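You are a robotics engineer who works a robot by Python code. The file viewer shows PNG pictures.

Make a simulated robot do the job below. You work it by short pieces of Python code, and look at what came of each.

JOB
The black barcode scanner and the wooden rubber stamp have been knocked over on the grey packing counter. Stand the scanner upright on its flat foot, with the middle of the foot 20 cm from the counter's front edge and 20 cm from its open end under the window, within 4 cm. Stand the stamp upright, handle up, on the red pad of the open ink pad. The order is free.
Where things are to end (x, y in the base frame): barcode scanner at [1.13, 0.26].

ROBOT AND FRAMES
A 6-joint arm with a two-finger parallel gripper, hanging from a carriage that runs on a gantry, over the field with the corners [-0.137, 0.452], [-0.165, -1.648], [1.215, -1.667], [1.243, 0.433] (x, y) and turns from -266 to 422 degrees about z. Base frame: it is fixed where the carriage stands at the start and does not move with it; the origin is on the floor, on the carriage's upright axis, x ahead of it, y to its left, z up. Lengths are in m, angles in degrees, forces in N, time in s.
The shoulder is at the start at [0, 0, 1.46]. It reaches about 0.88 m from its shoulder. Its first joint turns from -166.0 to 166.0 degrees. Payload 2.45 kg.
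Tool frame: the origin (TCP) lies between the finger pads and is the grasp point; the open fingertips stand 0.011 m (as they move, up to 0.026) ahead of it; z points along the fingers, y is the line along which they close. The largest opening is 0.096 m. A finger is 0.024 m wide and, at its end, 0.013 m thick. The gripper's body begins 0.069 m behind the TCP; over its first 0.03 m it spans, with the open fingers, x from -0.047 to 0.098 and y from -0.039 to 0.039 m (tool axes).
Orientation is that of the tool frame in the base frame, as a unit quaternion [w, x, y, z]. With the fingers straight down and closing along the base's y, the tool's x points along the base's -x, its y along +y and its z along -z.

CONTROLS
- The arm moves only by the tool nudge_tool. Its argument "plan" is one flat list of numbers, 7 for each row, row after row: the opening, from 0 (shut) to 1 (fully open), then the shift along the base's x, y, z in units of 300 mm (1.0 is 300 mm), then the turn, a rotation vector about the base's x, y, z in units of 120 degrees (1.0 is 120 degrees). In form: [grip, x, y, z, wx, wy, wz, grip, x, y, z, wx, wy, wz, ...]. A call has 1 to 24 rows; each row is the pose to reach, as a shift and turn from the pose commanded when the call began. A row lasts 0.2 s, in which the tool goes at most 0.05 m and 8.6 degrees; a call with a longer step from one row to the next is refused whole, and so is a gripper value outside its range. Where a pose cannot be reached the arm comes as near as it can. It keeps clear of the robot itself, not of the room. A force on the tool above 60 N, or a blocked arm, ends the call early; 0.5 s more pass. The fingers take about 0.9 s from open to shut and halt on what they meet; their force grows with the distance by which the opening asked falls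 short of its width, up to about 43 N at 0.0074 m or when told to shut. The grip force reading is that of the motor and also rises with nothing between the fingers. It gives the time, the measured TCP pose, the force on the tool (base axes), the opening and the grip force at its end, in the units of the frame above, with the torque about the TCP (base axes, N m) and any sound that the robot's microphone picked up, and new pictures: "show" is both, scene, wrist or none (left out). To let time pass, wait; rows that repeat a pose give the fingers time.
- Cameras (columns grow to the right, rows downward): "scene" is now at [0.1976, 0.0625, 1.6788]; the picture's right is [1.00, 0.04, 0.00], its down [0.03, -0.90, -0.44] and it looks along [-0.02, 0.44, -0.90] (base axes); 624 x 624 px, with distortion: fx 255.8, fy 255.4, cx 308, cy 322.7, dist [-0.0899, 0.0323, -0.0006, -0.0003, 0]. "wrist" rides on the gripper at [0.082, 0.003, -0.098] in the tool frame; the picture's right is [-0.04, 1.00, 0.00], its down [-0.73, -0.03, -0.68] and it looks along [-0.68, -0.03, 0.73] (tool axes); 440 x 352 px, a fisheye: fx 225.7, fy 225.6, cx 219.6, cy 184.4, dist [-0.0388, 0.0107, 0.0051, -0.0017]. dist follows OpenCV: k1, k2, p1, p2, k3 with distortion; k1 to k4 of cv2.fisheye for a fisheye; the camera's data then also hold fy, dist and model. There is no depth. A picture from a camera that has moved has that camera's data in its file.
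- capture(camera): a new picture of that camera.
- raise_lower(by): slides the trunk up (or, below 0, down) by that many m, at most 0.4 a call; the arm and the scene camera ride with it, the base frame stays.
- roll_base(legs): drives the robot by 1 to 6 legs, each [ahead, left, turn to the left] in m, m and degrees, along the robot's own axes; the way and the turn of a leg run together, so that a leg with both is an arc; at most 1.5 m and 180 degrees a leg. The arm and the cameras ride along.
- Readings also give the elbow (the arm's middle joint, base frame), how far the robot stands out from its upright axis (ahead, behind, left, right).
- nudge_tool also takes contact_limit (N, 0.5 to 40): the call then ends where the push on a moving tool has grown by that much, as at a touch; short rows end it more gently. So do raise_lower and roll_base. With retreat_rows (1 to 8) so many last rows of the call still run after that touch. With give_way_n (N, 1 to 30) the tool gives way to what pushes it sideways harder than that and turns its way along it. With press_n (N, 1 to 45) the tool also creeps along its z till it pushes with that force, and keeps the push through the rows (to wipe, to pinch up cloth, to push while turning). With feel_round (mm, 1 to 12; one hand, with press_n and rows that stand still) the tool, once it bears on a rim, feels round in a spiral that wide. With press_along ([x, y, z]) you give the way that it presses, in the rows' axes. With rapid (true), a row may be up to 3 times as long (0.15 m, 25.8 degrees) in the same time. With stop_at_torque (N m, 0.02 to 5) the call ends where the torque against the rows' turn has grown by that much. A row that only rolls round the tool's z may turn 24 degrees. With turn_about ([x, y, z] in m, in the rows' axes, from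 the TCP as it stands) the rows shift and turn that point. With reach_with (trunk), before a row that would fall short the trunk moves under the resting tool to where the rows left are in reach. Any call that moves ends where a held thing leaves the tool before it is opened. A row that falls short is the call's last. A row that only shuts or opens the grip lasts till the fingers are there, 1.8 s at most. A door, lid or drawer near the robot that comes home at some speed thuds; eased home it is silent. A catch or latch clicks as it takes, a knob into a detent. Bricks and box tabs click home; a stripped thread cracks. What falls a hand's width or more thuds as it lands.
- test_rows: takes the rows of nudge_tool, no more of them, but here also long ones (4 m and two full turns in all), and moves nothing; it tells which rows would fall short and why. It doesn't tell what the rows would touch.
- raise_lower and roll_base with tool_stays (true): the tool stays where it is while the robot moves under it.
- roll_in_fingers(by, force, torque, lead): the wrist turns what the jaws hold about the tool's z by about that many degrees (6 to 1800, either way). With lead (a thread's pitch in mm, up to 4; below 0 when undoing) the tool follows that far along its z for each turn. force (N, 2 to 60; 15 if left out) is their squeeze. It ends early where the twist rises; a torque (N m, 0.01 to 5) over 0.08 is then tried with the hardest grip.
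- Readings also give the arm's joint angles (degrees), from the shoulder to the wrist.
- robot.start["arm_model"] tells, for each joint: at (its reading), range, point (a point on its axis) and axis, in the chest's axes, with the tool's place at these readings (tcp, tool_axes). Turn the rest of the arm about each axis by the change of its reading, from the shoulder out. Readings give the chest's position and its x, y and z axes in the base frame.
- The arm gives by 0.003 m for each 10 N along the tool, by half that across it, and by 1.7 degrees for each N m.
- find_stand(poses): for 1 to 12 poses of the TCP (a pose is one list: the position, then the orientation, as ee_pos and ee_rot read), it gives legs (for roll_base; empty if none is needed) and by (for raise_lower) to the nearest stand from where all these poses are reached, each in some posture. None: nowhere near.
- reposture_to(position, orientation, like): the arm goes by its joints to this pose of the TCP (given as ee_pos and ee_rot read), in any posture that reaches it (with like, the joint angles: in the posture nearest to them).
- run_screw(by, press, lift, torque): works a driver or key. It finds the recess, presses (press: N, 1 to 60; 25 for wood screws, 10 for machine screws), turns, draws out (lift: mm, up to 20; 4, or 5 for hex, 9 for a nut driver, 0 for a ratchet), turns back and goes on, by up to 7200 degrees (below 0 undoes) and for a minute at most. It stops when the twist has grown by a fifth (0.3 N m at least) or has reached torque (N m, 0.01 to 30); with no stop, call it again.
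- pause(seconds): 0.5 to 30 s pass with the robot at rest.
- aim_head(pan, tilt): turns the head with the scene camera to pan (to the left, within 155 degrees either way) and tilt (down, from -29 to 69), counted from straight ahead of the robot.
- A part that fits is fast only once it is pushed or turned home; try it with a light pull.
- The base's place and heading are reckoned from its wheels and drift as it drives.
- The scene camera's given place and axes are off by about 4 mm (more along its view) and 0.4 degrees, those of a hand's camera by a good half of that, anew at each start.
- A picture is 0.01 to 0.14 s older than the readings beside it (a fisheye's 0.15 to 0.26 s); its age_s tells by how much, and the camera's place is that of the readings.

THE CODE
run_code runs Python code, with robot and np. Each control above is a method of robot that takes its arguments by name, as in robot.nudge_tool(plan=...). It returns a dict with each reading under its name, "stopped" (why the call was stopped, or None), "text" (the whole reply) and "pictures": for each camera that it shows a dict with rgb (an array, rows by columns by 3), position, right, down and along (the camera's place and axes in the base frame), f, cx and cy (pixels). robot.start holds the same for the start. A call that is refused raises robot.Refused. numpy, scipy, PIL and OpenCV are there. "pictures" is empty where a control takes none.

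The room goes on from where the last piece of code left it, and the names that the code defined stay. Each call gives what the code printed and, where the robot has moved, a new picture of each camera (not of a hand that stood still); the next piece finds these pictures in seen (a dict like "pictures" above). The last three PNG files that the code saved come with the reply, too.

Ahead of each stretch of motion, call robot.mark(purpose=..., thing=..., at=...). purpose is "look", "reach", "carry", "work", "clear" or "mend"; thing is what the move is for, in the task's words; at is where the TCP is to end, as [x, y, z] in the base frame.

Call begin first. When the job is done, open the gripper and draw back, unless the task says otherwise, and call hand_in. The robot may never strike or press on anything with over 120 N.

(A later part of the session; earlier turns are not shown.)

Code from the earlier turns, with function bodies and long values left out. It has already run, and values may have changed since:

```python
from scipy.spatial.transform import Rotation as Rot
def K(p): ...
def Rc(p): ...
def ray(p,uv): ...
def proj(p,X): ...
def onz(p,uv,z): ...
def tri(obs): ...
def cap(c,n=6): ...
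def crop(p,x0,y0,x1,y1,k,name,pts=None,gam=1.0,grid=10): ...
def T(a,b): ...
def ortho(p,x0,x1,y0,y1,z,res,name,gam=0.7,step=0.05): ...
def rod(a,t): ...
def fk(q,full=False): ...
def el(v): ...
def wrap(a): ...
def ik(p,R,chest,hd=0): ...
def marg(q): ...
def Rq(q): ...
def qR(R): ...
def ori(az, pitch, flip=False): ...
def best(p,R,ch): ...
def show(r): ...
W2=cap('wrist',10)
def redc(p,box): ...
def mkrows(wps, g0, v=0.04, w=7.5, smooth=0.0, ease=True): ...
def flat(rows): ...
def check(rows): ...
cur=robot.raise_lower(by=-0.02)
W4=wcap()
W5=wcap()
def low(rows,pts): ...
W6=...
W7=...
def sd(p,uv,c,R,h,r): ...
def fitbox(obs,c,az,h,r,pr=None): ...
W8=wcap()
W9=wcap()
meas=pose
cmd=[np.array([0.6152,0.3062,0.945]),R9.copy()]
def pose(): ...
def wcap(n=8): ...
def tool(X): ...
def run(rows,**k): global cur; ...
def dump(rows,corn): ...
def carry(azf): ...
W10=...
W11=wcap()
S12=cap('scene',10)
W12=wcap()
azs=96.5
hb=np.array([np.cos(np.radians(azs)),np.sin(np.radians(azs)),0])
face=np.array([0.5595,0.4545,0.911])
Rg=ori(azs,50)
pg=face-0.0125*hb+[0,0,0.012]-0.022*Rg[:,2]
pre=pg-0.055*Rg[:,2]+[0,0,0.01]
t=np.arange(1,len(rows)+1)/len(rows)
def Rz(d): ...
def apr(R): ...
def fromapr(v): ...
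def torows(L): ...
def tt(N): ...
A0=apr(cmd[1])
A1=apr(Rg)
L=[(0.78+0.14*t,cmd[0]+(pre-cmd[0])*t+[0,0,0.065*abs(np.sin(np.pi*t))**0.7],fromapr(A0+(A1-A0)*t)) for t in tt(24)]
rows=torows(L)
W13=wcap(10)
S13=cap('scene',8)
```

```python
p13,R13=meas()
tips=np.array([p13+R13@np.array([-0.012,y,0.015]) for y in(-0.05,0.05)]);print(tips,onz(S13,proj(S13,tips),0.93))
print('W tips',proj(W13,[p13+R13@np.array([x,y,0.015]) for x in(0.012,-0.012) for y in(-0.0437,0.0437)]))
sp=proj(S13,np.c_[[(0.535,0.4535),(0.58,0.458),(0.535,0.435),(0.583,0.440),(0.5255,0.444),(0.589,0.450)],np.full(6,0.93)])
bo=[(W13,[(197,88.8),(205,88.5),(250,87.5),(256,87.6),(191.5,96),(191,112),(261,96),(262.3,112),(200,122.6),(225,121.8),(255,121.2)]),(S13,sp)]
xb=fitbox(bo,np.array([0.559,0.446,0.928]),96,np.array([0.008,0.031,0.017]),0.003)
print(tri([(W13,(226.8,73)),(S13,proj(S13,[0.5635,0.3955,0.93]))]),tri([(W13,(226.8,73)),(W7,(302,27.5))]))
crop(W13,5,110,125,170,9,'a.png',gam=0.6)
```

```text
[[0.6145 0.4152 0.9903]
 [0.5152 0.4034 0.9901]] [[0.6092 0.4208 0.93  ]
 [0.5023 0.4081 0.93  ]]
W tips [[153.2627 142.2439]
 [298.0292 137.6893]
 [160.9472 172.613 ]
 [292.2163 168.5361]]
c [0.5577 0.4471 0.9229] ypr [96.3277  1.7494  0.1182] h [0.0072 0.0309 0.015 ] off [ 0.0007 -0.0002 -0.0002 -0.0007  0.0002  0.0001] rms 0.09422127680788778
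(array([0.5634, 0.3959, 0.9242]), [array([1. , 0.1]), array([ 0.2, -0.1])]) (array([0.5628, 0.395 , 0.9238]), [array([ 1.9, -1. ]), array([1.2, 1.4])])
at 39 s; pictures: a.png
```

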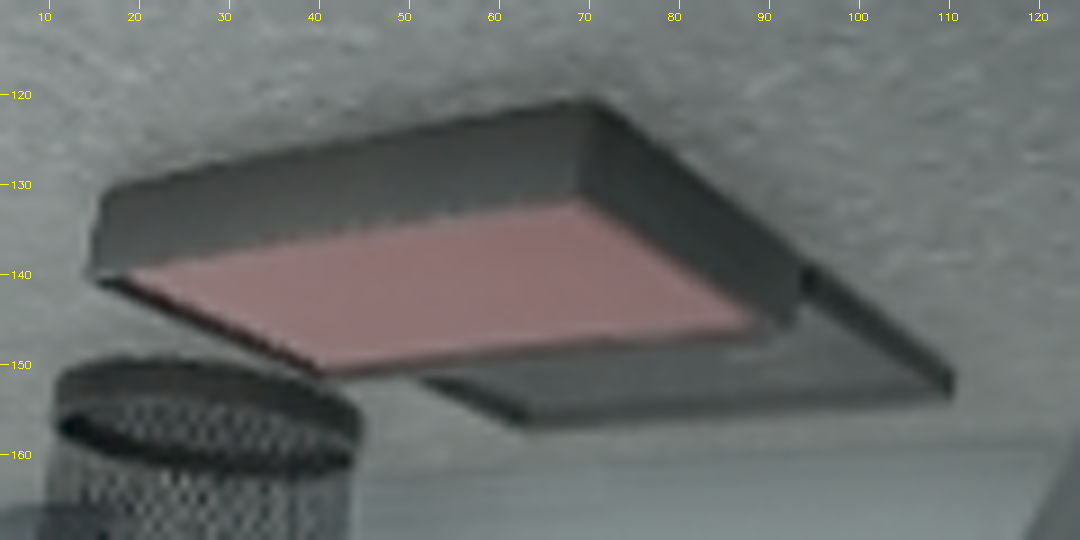

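```python
for n,W in (('4',W4),('5',W5),('6',W6),('7',W7),('8',W8),('9',W9),('10',W10),('11',W11),('12',W12),('13',W13)):
    c=(W['position']-W['p'])@W['R']+[0,0.0023,0];print(n,c,W['p'],W['p']+W['R']@(c-[0.082,0.003,-0.098]))
Wt=dict(W13);Wt['position']=np.array([0.082,0.003,-0.098])
for k in('right','down','along'):Wt[k]=W13[k]@W13['R']
print(proj(Wt,[[0.012,0,0.026],[0.012,-0.048,0.011],[0.012,0.048,0.011],[-0.012,-0.048,0.011],[-0.012,0.048,0.011]]))
crop(W2,110,130,330,200,5,'a.png')
print(onz(W13,(69.5,120.3),0.909),tri([(W13,(69,132)),(S12,proj(S12,[0.741,0.486,0.93]))]),tri([(W13,(69.5,120.3)),(S12,proj(S12,[0.74,0.484,0.93]))]))
```

```text
4 [ 0.0815  0.0025 -0.0985] [0.5767 0.4844 0.9375] [0.5775 0.4841 0.9375]
5 [ 0.0818  0.0019 -0.0995] [0.5772 0.4879 0.9376] [0.5787 0.4871 0.9385]
6 [ 0.0817  0.0035 -0.0968] [0.7038 0.5007 1.0331] [0.7034 0.5015 1.0322]
7 [ 0.081   0.0051 -0.0986] [0.5963 0.3093 1.0264] [0.5978 0.311  1.0272]
8 [ 0.084   0.0035 -0.0985] [0.6163 0.3056 0.945 ] [0.6146 0.3068 0.9451]
9 [ 0.0841  0.0035 -0.0984] [0.6163 0.3056 0.9452] [0.6145 0.3068 0.9452]
10 [ 0.0813  0.0022 -0.0979] [1.13   0.2489 1.0054] [1.1295 0.2494 1.0047]
11 [ 0.0829  0.0024 -0.0963] [1.1323 0.2483 0.9806] [1.1333 0.2499 0.9811]
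12 [ 0.0833  0.0033 -0.0976] [1.0706 0.2003 0.9862] [1.0712 0.2005 0.9874]
13 [ 0.0798  0.0015 -0.0979] [0.5671 0.3906 0.994 ] [0.5684 0.3925 0.9953]
[[219.3854 132.3185]
 [140.1093 149.7058]
 [299.988  144.1511]
 [149.1054 179.3381]
 [293.7354 174.7727]]
[0.742 0.487 0.909] (array([0.7407, 0.4875, 0.924 ]), [array([-0.6, -0.1]), array([-0.2, -0.1])]) (array([0.7417, 0.4873, 0.909 ]), [array([0.3, 0.1]), array([0.1, 0. ])])
at 39 s; pictures: a.png
```

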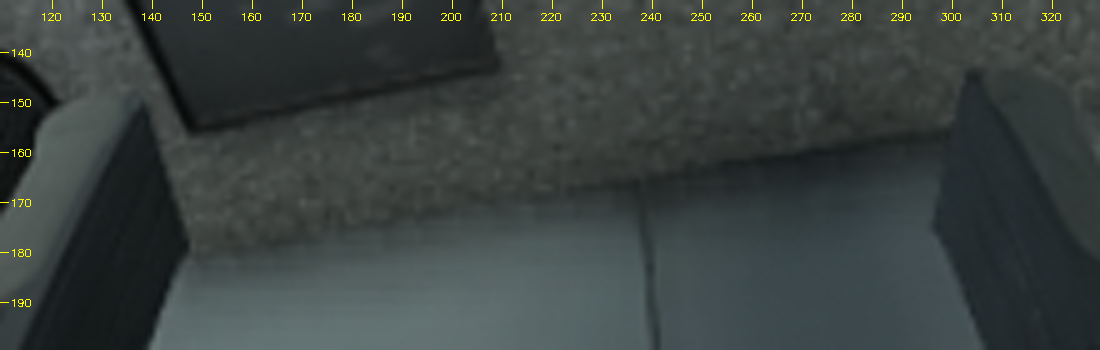

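```python
def wcap(n=8):
    W=cap('wrist',n);p,R=meas();W['p']=W['position']-R@np.array([0.082,0.003,-0.098]);W['position']=W['position']+R@np.array([0,-0.0007,0]);W['R']=R;return W
cmd[0]=np.array([0.568,0.393,0.9945])
azs=96.4;hb=np.array([np.cos(np.radians(azs)),np.sin(np.radians(azs)),0]);Rg=ori(azs,50)
blk=np.array([0.556,0.448,0.9235]);face=blk+0.0092*hb
pg=face-0.013*hb+[0,0,-0.0035]-0.0225*Rg[:,2];print(pg)
robot.mark(purpose='mend',thing='wooden rubber stamp',at=pg.tolist())
rows=mkrows([(pg,Rg,0.84)],0.92,v=0.02);check(rows);run(rows,contact_limit=6)
W14=wcap();print(W14['p']);crop(W14,120,70,320,230,5,'a.png',gam=0.7)
S14=cap('scene',8);ortho(S14,0.46,0.68,0.3,0.52,0.93,0.0003,'b.png',step=0.02)
```

```text
[0.558  0.4299 0.9372]
5 margins [37, 41, 44, 46, 47] [-28. -19.  96. -11. -38.  17.]
{'time': 42.1, 'stopped': None, 'ee_pos': [0.5574, 0.4292, 0.9349], 'ee_rot': [-0.226, 0.701, -0.626, -0.254], 'contact_force': [0.3, -0.2, 0.0], 'ft_torque': [-0.03, 0.0, 0.02], 'finger_gap': 0.0813, 'grasp_force': 0.0, 'joint angles': [-28.3, -19.0, 0.0, 95.3, -11.0, -37.5, 16.9], 'chest position': [0.6345, 0.092, 1.5592], 'robot x, y, heading': [0.634, 0.0951, 78.9]}
>> joints allow a turn about the tool's z of: [150.0, -190.0]
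[0.558  0.429  0.9349]
at 42 s; pictures: scene, wrist, a.png, b.png
```

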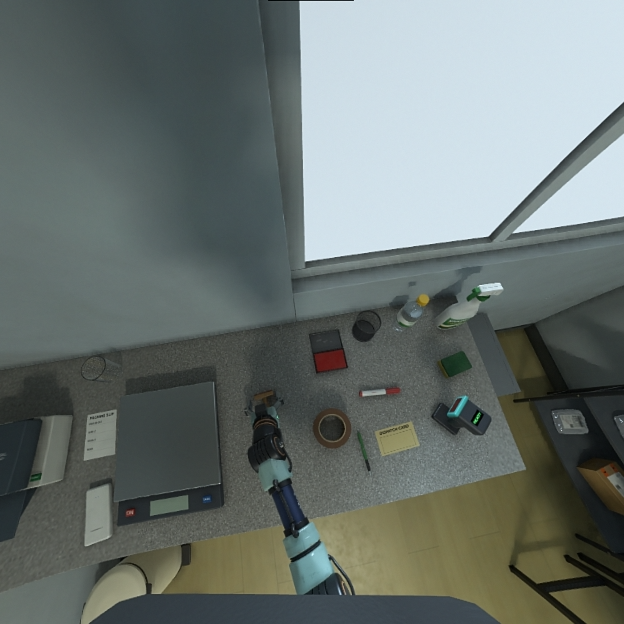

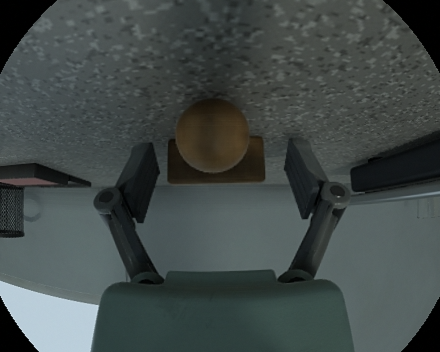

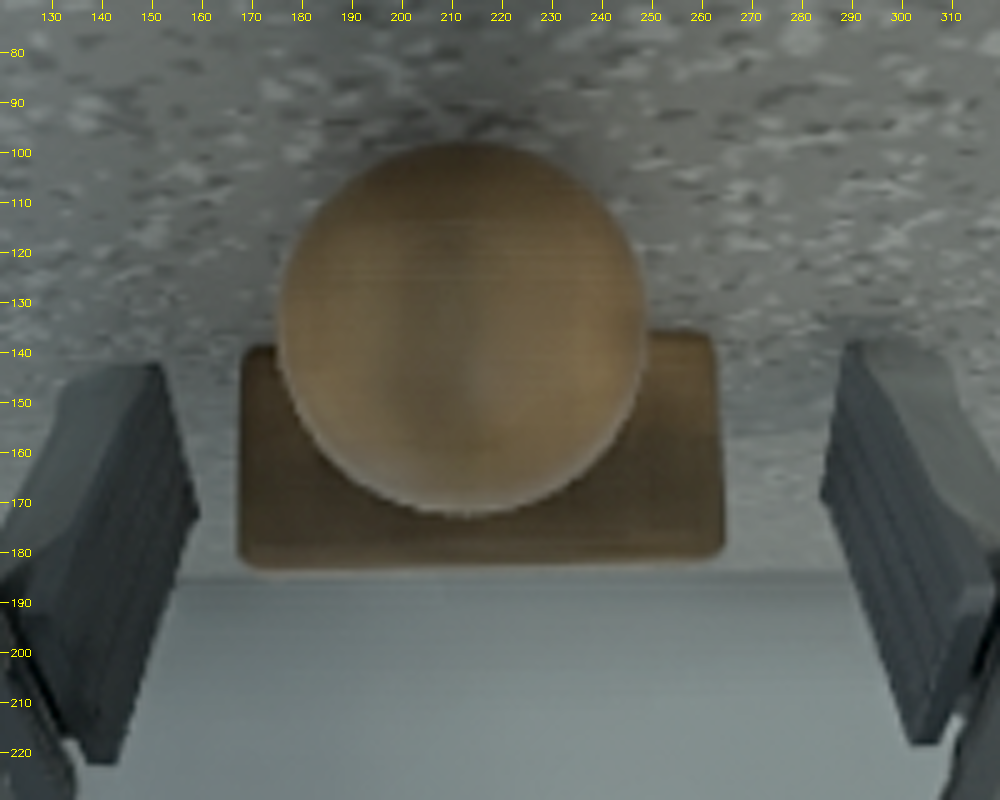

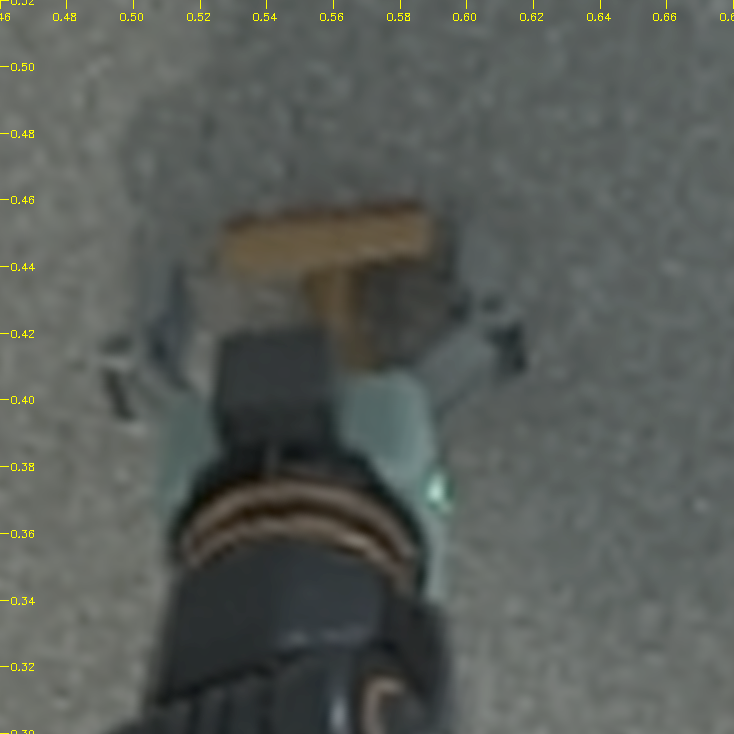

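```python
R14=W14['R'];p14=W14['p']
a,b=ray(W14,(167.3,162)),ray(W14,(264,159));d=0.0612/np.linalg.norm(a-b);c=W14['position']+d*(a+b)/2;print('block mid (near side)',c,(c-p14)@R14)
for uv in((216,137),(216,182.7)):
    rr=ray(W14,uv);X=W14['position']+rr*((c-W14['position'])@hb)/(rr@hb);print(X)
for x in(-0.012,0.012):
    X=p14+R14@np.array([x,0,0.0225]);print('corner',X,(X-c)@hb)
print(proj(Wt,[[0.012,-0.0407,0.017],[-0.012,-0.0407,0.017],[0.012,0.0407,0.017],[-0.012,0.0407,0.017]]))
```

```text
block mid (near side) [0.5601 0.44   0.9247] [-0.0017 -0.0033  0.0148]
[0.5595 0.4399 0.9094]
[0.5602 0.44   0.9389]
corner [0.5554 0.4524 0.9253] 0.01286670379803969
corner [0.5574 0.4341 0.91  ] -0.00557861459834168
[[153.5294 143.4553]
 [161.057  173.11  ]
 [286.1441 138.7755]
 [281.4075 169.2437]]
at 42 s; pictures: none, as the robot has not moved
```

```python
cmd[0]=p14.copy()
run(np.array([[0.76,0.003,0.0003,0.0015,0,0,0],[0.578,0.003,0.0003,0.0015,0,0,0]]))
W15=wcap();print(W15['p']);crop(W15,120,70,320,230,5,'a.png',gam=0.7)
S15=cap('scene',8);ortho(S15,0.46,0.68,0.3,0.52,0.93,0.0003,'b.png',step=0.02)
```

```text
{'time': 43.5, 'stopped': None, 'ee_pos': [0.5582, 0.4295, 0.9373], 'ee_rot': [-0.226, 0.699, -0.629, -0.254], 'contact_force': [-0.2, -0.7, -0.2], 'ft_torque': [0.01, 0.0, 0.01], 'finger_gap': 0.0617, 'grasp_force': 26.0, 'joint angles': [-28.0, -19.0, 0.0, 95.6, -11.1, -37.8, 17.2], 'chest position': [0.6345, 0.0921, 1.5592], 'robot x, y, heading': [0.634, 0.0951, 78.9]}
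>> joints allow a turn about the tool's z of: [150.0, -190.0]
[0.558  0.4307 0.9376]
at 44 s; pictures: scene, wrist, a.png, b.png
```

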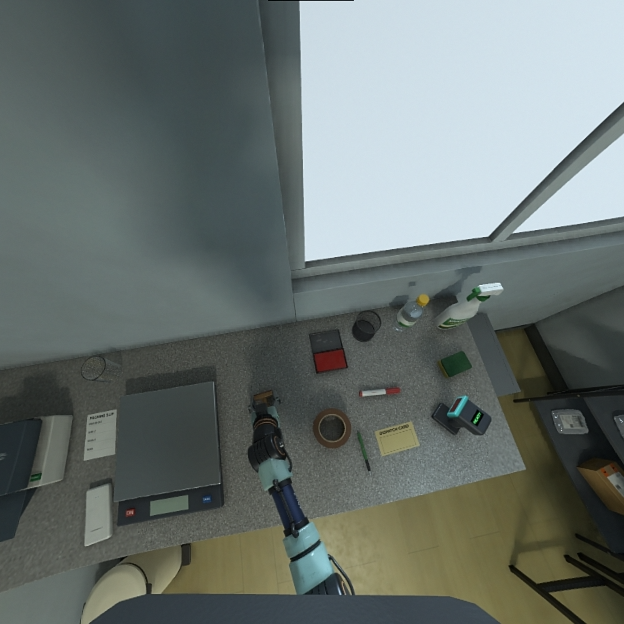

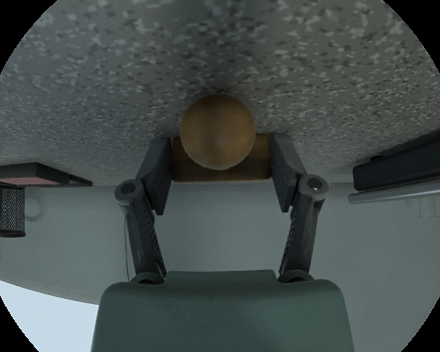

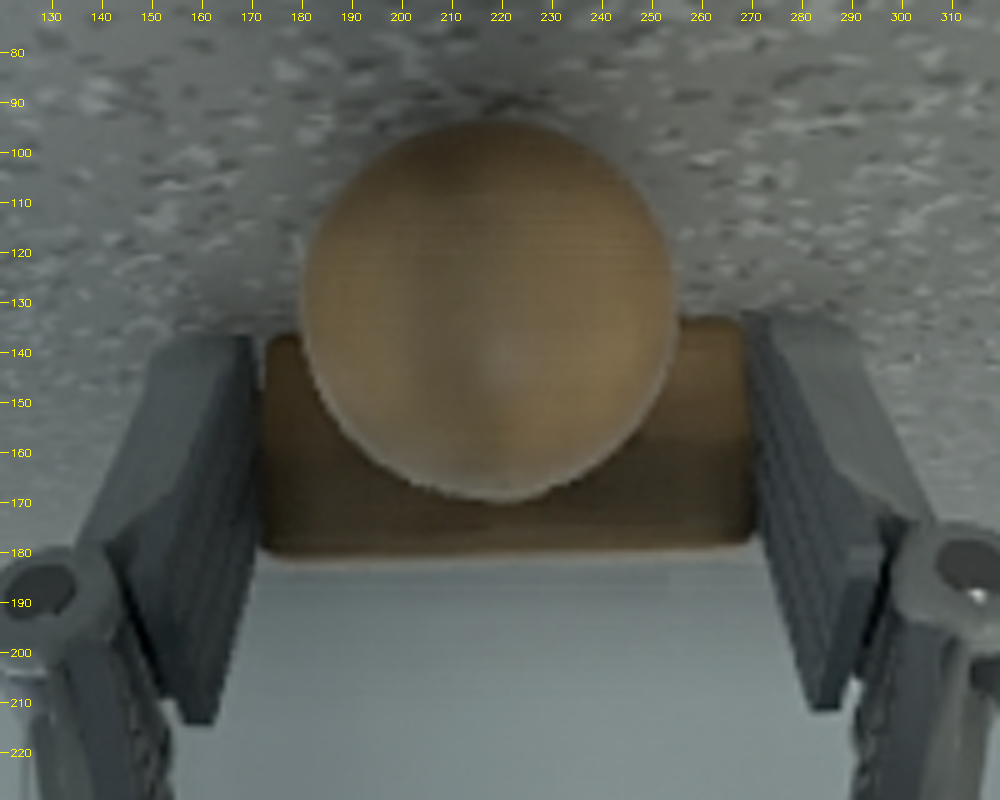

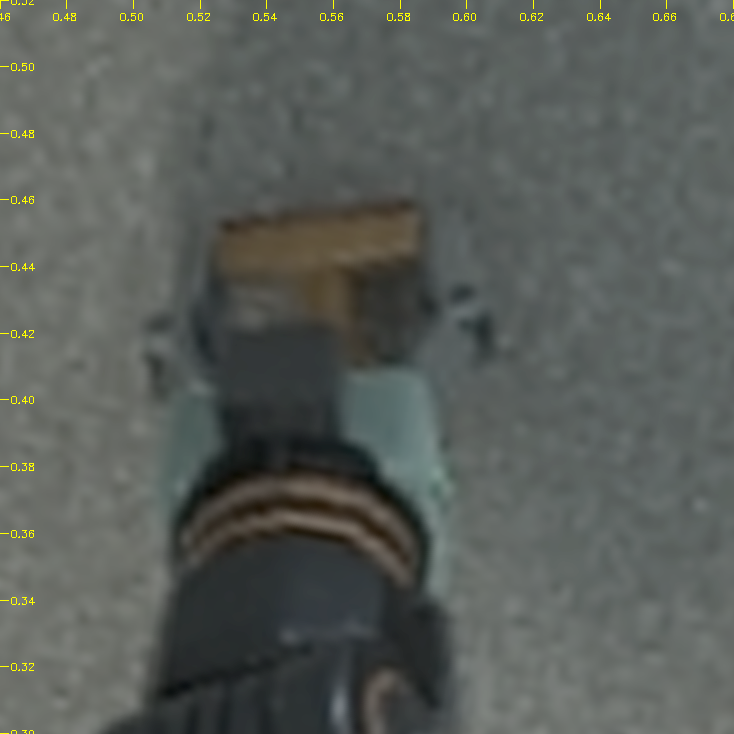

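```python
G=0.578;R15=W15['R'];p15=W15['p'];cmd[0]=(cmd[0]+p15)/2
face=np.array([0.5572,0.4403,0.9245])+0.0164*hb;face_t=(face-p15)@R15;face_t[1]=0;print(face_t)
A0=apr(cmd[1]);A1=np.array([89,41.5,180]);Rp=fromapr(A1)
padc=np.array([0.7945,0.5185,0.922]);pp=padc-Rp@face_t;print(A0,pp)
top=pp+[0,0,0.022];st=cmd[0]+[0,0,0.022]
L=[(G,cmd[0]+[0,0,0.008],cmd[1]),(G,st,cmd[1])]+[(G,st+(top-st)*t+[0,0,0.04*abs(np.sin(np.pi*t))**0.8],fromapr(A0+(A1-A0)*t)) for t in np.arange(1,23)/22]
rows=torows(L);check(rows)
pts=[np.array([x,y,z]) for x in(-.013,.013) for y,z in((-.045,.023),(.045,.023),(-.062,-.04),(.062,-.04))]+[np.array([0.1,0,-0.08])]
dump(rows,pts);print(robot.test_rows(plan=flat(rows))['text'])
```

```text
[-0.0116  0.      0.0267]
[96.4 50.   0. ] [0.7943 0.5062 0.9484]
max step 0.014336438511587755 8.450366670139738
24 margins [46, 46, 44, 43, 42, 41, 41, 40, 40, 40, 40, 41, 41, 42, 43, 44, 45, 47, 48, 50, 52, 52, 47, 42] [ 21.  -6.  86.  35. -42. 130.]
[0.56  0.43  0.945] [0.604 0.44  0.919] [-28. -20.  98. -11. -39.  16.]
[0.56  0.43  0.959] [0.604 0.44  0.933] [-28. -20. 101. -10. -41.  16.]
[0.57  0.433 0.968] [0.613 0.438 0.938] [-25. -21. 103.  -8. -42.  20.]
[0.581 0.437 0.975] [0.621 0.437 0.941] [-22. -21. 104.  -5. -42.  24.]
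[0.592 0.44  0.98 ] [0.628 0.436 0.943] [-19. -21. 105.  -3. -43.  29.]
[0.602 0.444 0.986] [0.634 0.435 0.945] [-16. -21. 106.  -0. -43.  33.]
[0.613 0.447 0.99 ] [0.639 0.436 0.947] [-14. -21. 106.   2. -44.  38.]
[0.624 0.451 0.994] [0.644 0.436 0.948] [-11. -21. 107.   4. -44.  43.]
[0.634 0.454 0.997] [0.649 0.438 0.95 ] [ -8. -20. 107.   7. -44.  47.]
[0.645 0.458 1.   ] [0.653 0.44  0.952] [ -6. -20. 107.   9. -45.  53.]
[0.656 0.461 1.002] [0.657 0.443 0.953] [ -3. -19. 107.  11. -45.  58.]
[0.666 0.465 1.004] [0.661 0.447 0.955] [ -1. -19. 106.  13. -45.  63.]
[0.677 0.468 1.005] [0.691 0.453 0.957] [  2. -18. 106.  15. -46.  68.]
[0.688 0.472 1.005] [0.695 0.455 0.956] [  4. -17. 105.  17. -46.  74.]
[0.698 0.475 1.004] [0.699 0.458 0.955] [  6. -17. 104.  19. -46.  79.]
[0.709 0.478 1.003] [0.703 0.462 0.954] [  8. -16. 103.  21. -46.  85.]
[0.72  0.482 1.002] [0.707 0.467 0.953] [ 10. -15. 102.  22. -46.  91.]
[0.73  0.485 0.999] [0.711 0.472 0.953] [ 12. -14. 100.  24. -46.  96.]
[0.741 0.489 0.996] [0.716 0.478 0.952] [ 14. -13.  99.  26. -45. 102.]
[0.752 0.492 0.993] [0.721 0.485 0.951] [ 15. -11.  97.  28. -45. 108.]
[0.762 0.496 0.989] [0.727 0.492 0.951] [ 17. -10.  95.  29. -45. 114.]
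[0.773 0.499 0.984] [0.733 0.5   0.95 ] [ 18.  -9.  92.  31. -44. 120.]
[0.784 0.503 0.978] [0.741 0.507 0.949] [ 20.  -7.  90.  33. -43. 125.]
[0.794 0.506 0.97 ] [0.749 0.516 0.945] [ 21.  -6.  86.  35. -42. 130.]
every row is in reach
at 44 s; pictures: scene, wrist
```

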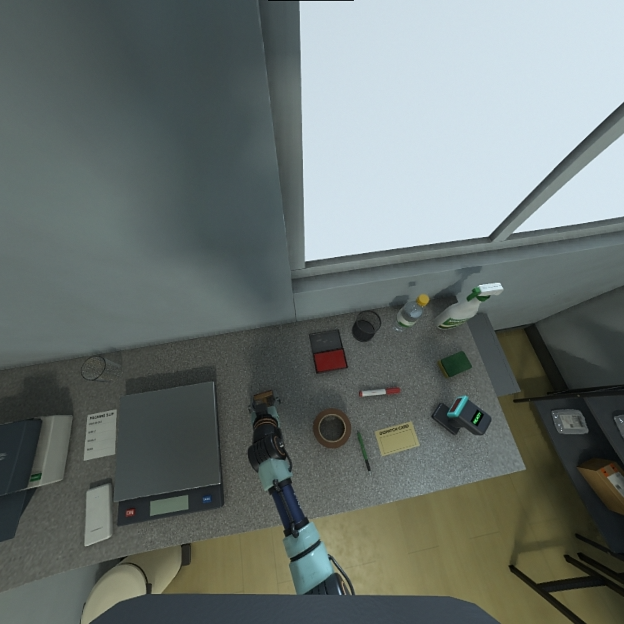

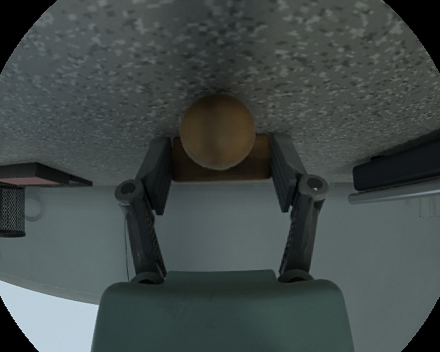

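```python
robot.mark(purpose='carry',thing='wooden rubber stamp',at=pp.tolist())
run(rows)
W16=wcap();print(W16['p']);crop(W16,100,60,340,240,4,'a.png',gam=0.7)
S16=cap('scene',8);ortho(S16,0.68,0.92,0.4,0.64,0.94,0.0003,'b.png',step=0.02)
```

```text
{'time': 48.7, 'stopped': None, 'ee_pos': [0.7936, 0.5056, 0.9726], 'ee_rot': [-0.288, 0.651, 0.638, 0.294], 'contact_force': [-0.2, -1.4, -0.6], 'ft_torque': [-0.02, 0.01, -0.01], 'finger_gap': 0.0617, 'grasp_force': 26.1, 'joint angles': [21.1, -5.8, 0.0, 86.4, 35.4, -42.1, 130.5], 'chest position': [0.6344, 0.0921, 1.5592], 'robot x, y, heading': [0.634, 0.0951, 78.9]}
>> joints allow a turn about the tool's z of: [40.0, -300.0]
[0.7944 0.5075 0.9708]
at 49 s; pictures: scene, wrist, a.png, b.png
```

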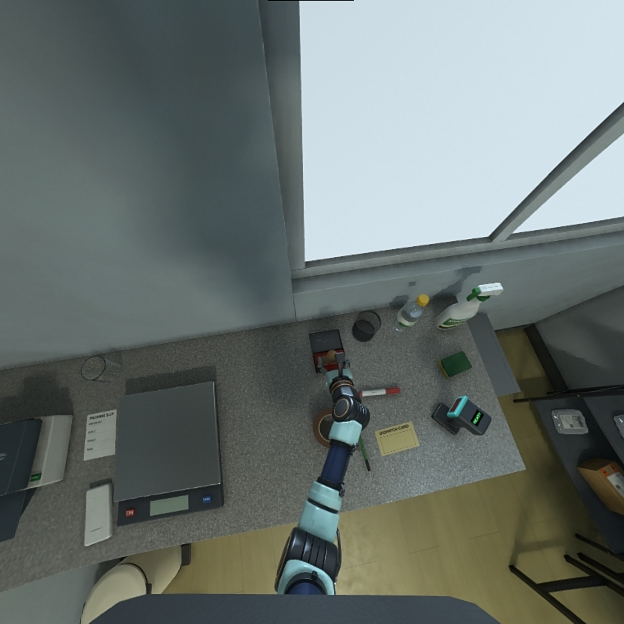

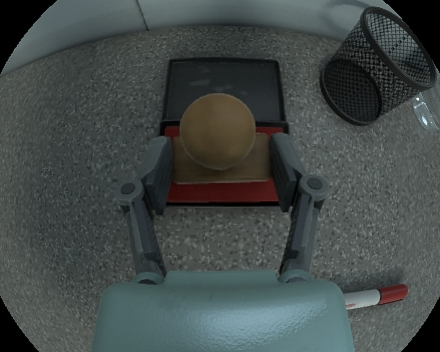

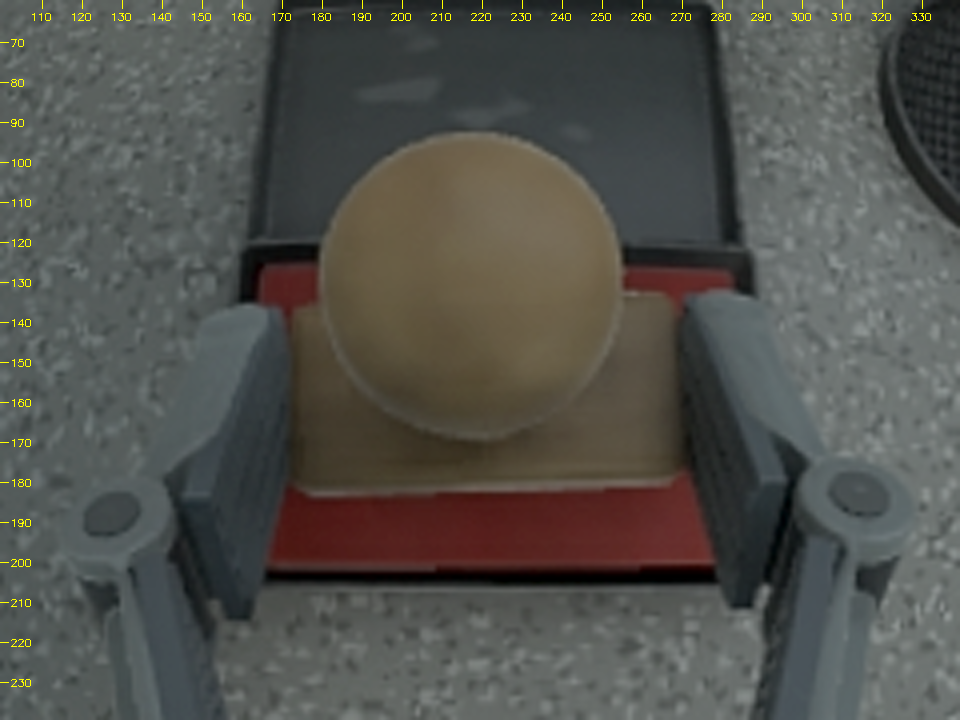

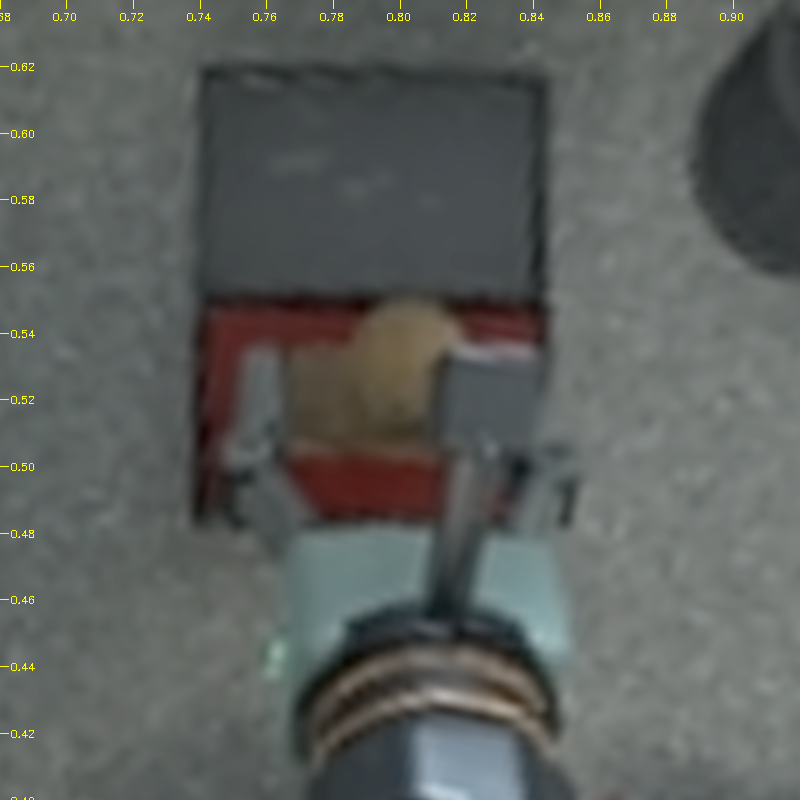

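```python
print(onz(W16,[(164.5,126),(282.5,127.5),(222,202)],0.921),W16['p']+W16['R']@face_t)
rows=np.array([[G,0.0005,-0.0005,-d,0,0,0] for d in (0.008,0.015,0.018,0.020,0.022,0.024,0.026,0.028,0.030)])
run(rows,contact_limit=3)
W17=wcap();print(W17['p']);crop(W17,100,60,340,240,4,'a.png',gam=0.7)
```

```text
[[0.7472 0.5589 0.921 ]
 [0.8472 0.5519 0.921 ]
 [0.793  0.4925 0.921 ]] [0.7947 0.5199 0.9444]
{'time': 50.8, 'stopped': "stopped in row 7: the force on the tool changed by as much as was asked; the commanded pose now lies on the row's line, as far along as the tool got", 'ee_pos': [0.7946, 0.5048, 0.9494], 'ee_rot': [-0.288, 0.65, 0.638, 0.295], 'contact_force': [0.5, 0.3, 0.1], 'ft_torque': [0.09, 0.03, 0.0], 'finger_gap': 0.0617, 'grasp_force': 25.9, 'joint angles': [21.3, -4.8, 0.0, 81.2, 38.4, -38.9, 126.4], 'chest position': [0.6345, 0.0921, 1.5592], 'robot x, y, heading': [0.634, 0.0951, 78.9]}
>> joints allow a turn about the tool's z of: [40.0, -300.0]
>> stopped in row 7: the force on the tool changed by as much as was asked; the commanded pose now lies on the row's line, as far along as the tool got
[0.7954 0.5072 0.9502]
at 51 s; pictures: scene, wrist, a.png
```

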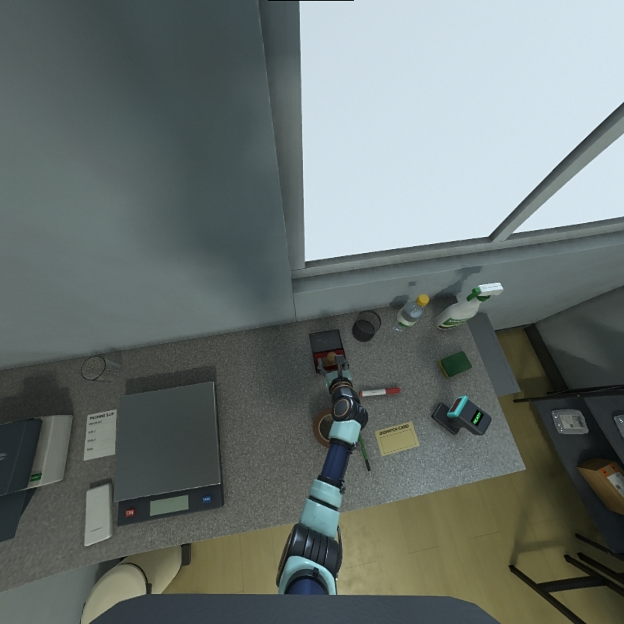

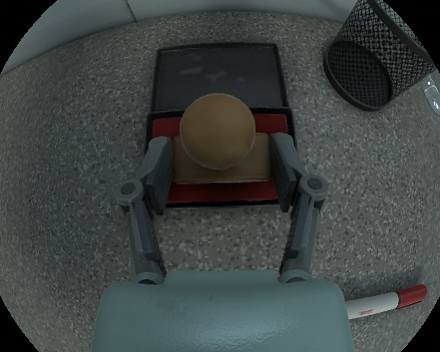

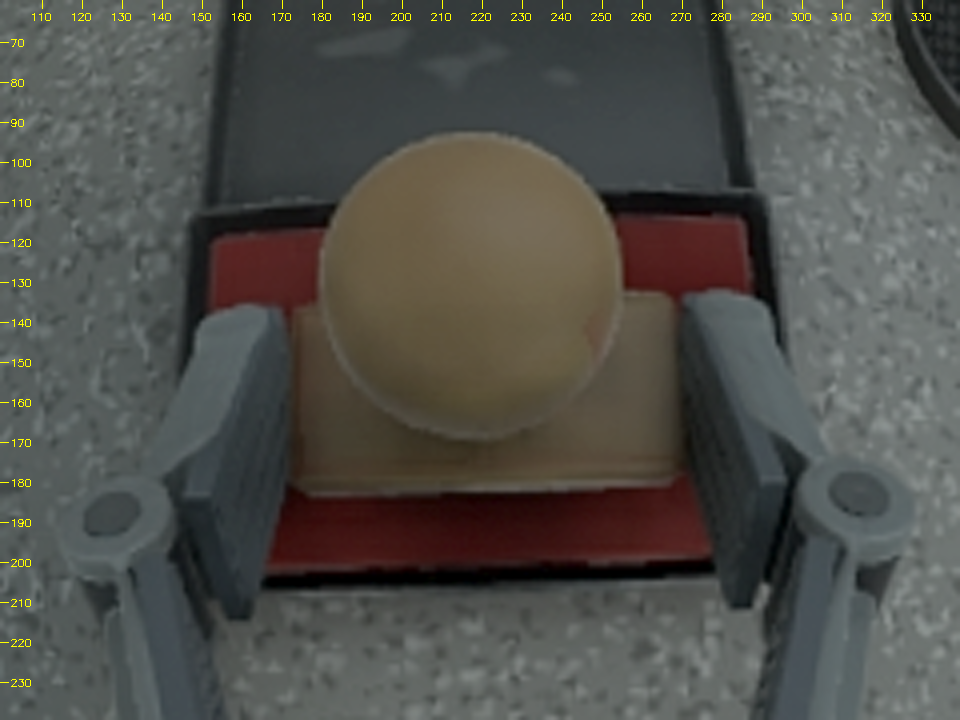

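```python
dv=np.array([0,-0.55,0.83])
robot.mark(purpose='clear',thing='wooden rubber stamp',at=(cmd[0]+0.15*dv).tolist())
rows=np.array([[g,0,0,0,0,0,0] for g in (0.70,0.80)]+[np.r_[g,d*dv,0,0,0] for g,d in ((0.82,0.012),(0.9,0.04),(1,0.075),(1,0.11),(1,0.137),(1,0.15))])
if check(rows): run(rows)
W18=wcap();crop(W18,140,50,300,170,6,'a.png',gam=0.7)
S18=cap('scene',8);ortho(S18,0.3,1.45,0,0.75,0.91,0.001,'b.png')
```

```text
8 margins [46, 46, 45, 43, 42, 38, 33, 30] [ 33. -19. 117.  35. -63. 131.]
{'time': 53.2, 'stopped': None, 'ee_pos': [0.7961, 0.4227, 1.0745], 'ee_rot': [-0.287, 0.651, 0.638, 0.295], 'contact_force': [0.2, -0.8, 0.5], 'ft_torque': [-0.03, 0.03, 0.02], 'finger_gap': 0.0961, 'grasp_force': 0.1, 'joint angles': [32.7, -18.3, 0.0, 116.8, 34.6, -63.4, 131.3], 'chest position': [0.6344, 0.0921, 1.5592], 'robot x, y, heading': [0.634, 0.0951, 78.9]}
>> joints allow a turn about the tool's z of: [40.0, -300.0]
at 53 s; pictures: scene, wrist, a.png, b.png
```

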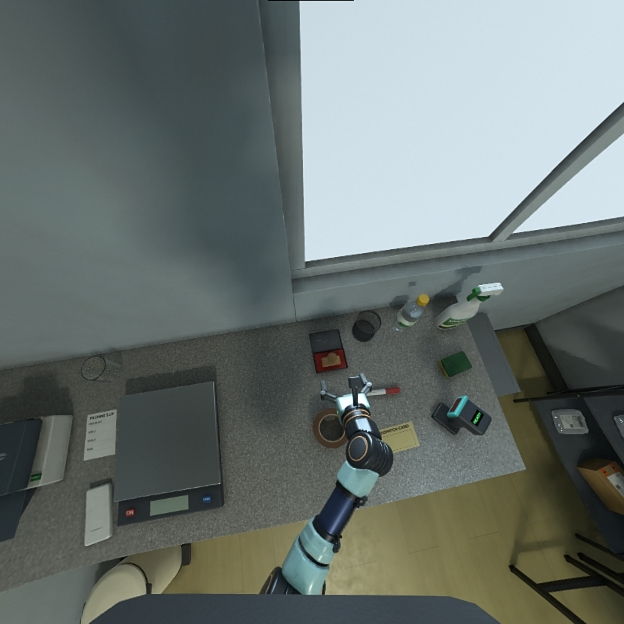

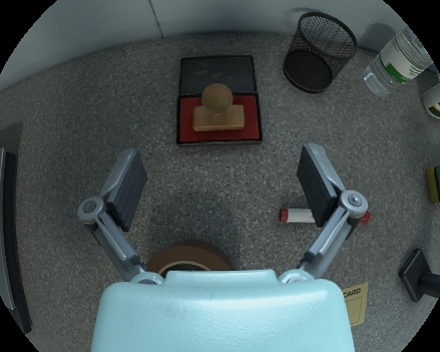

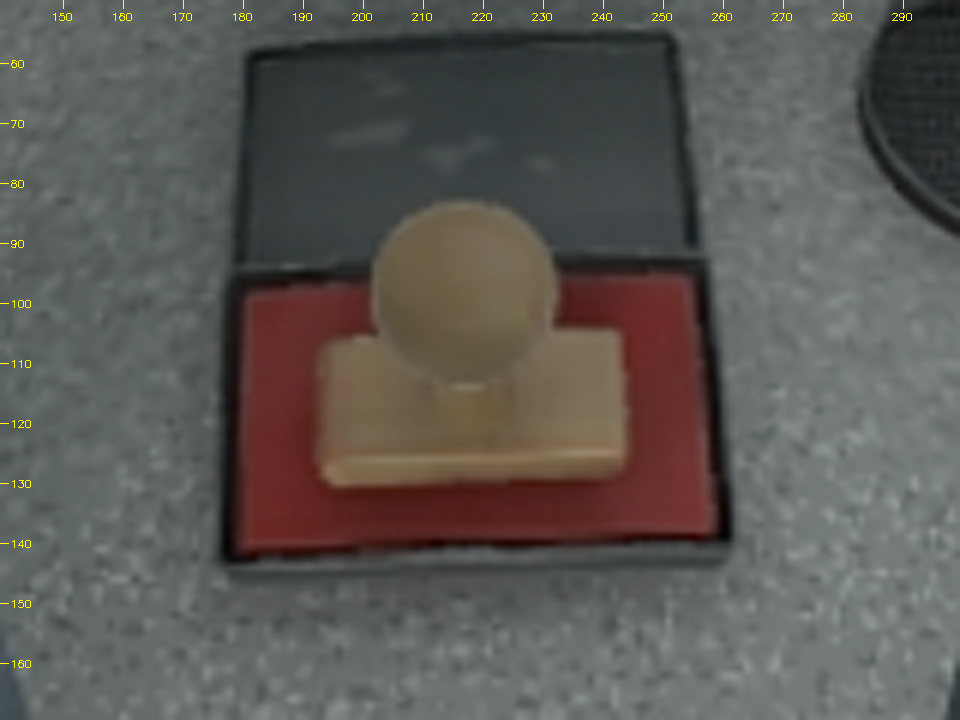

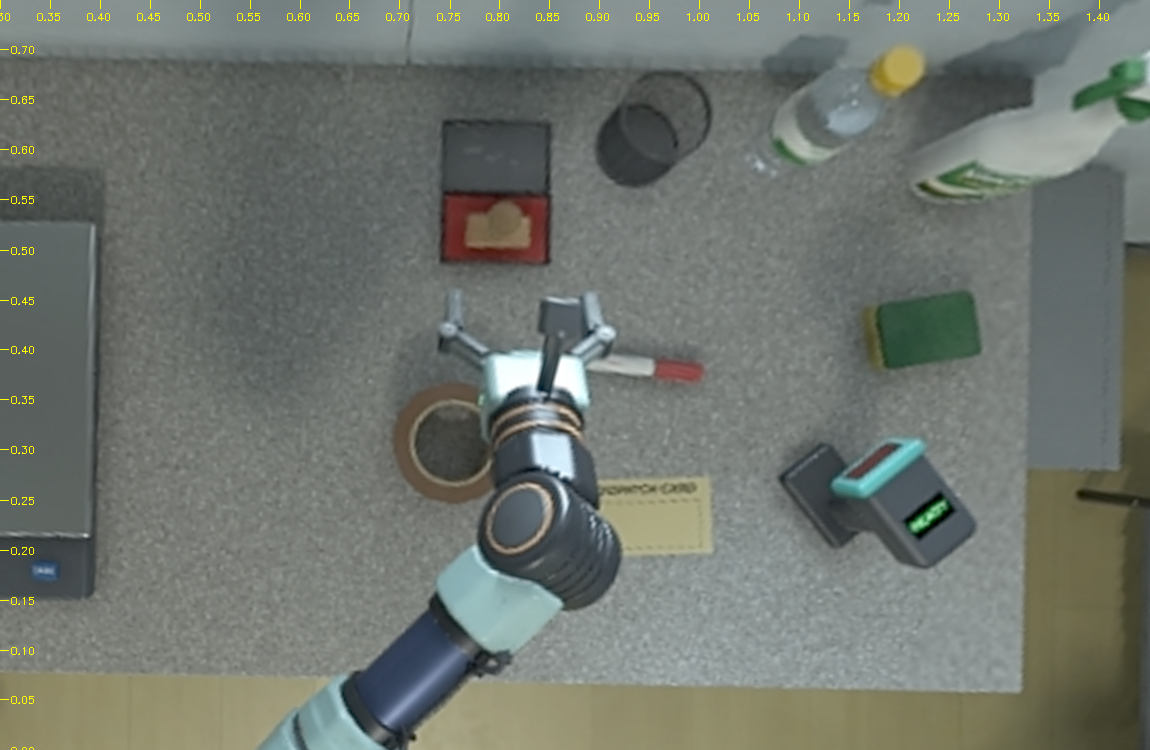

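Request:
hand_in()

```text
Handed in.
```

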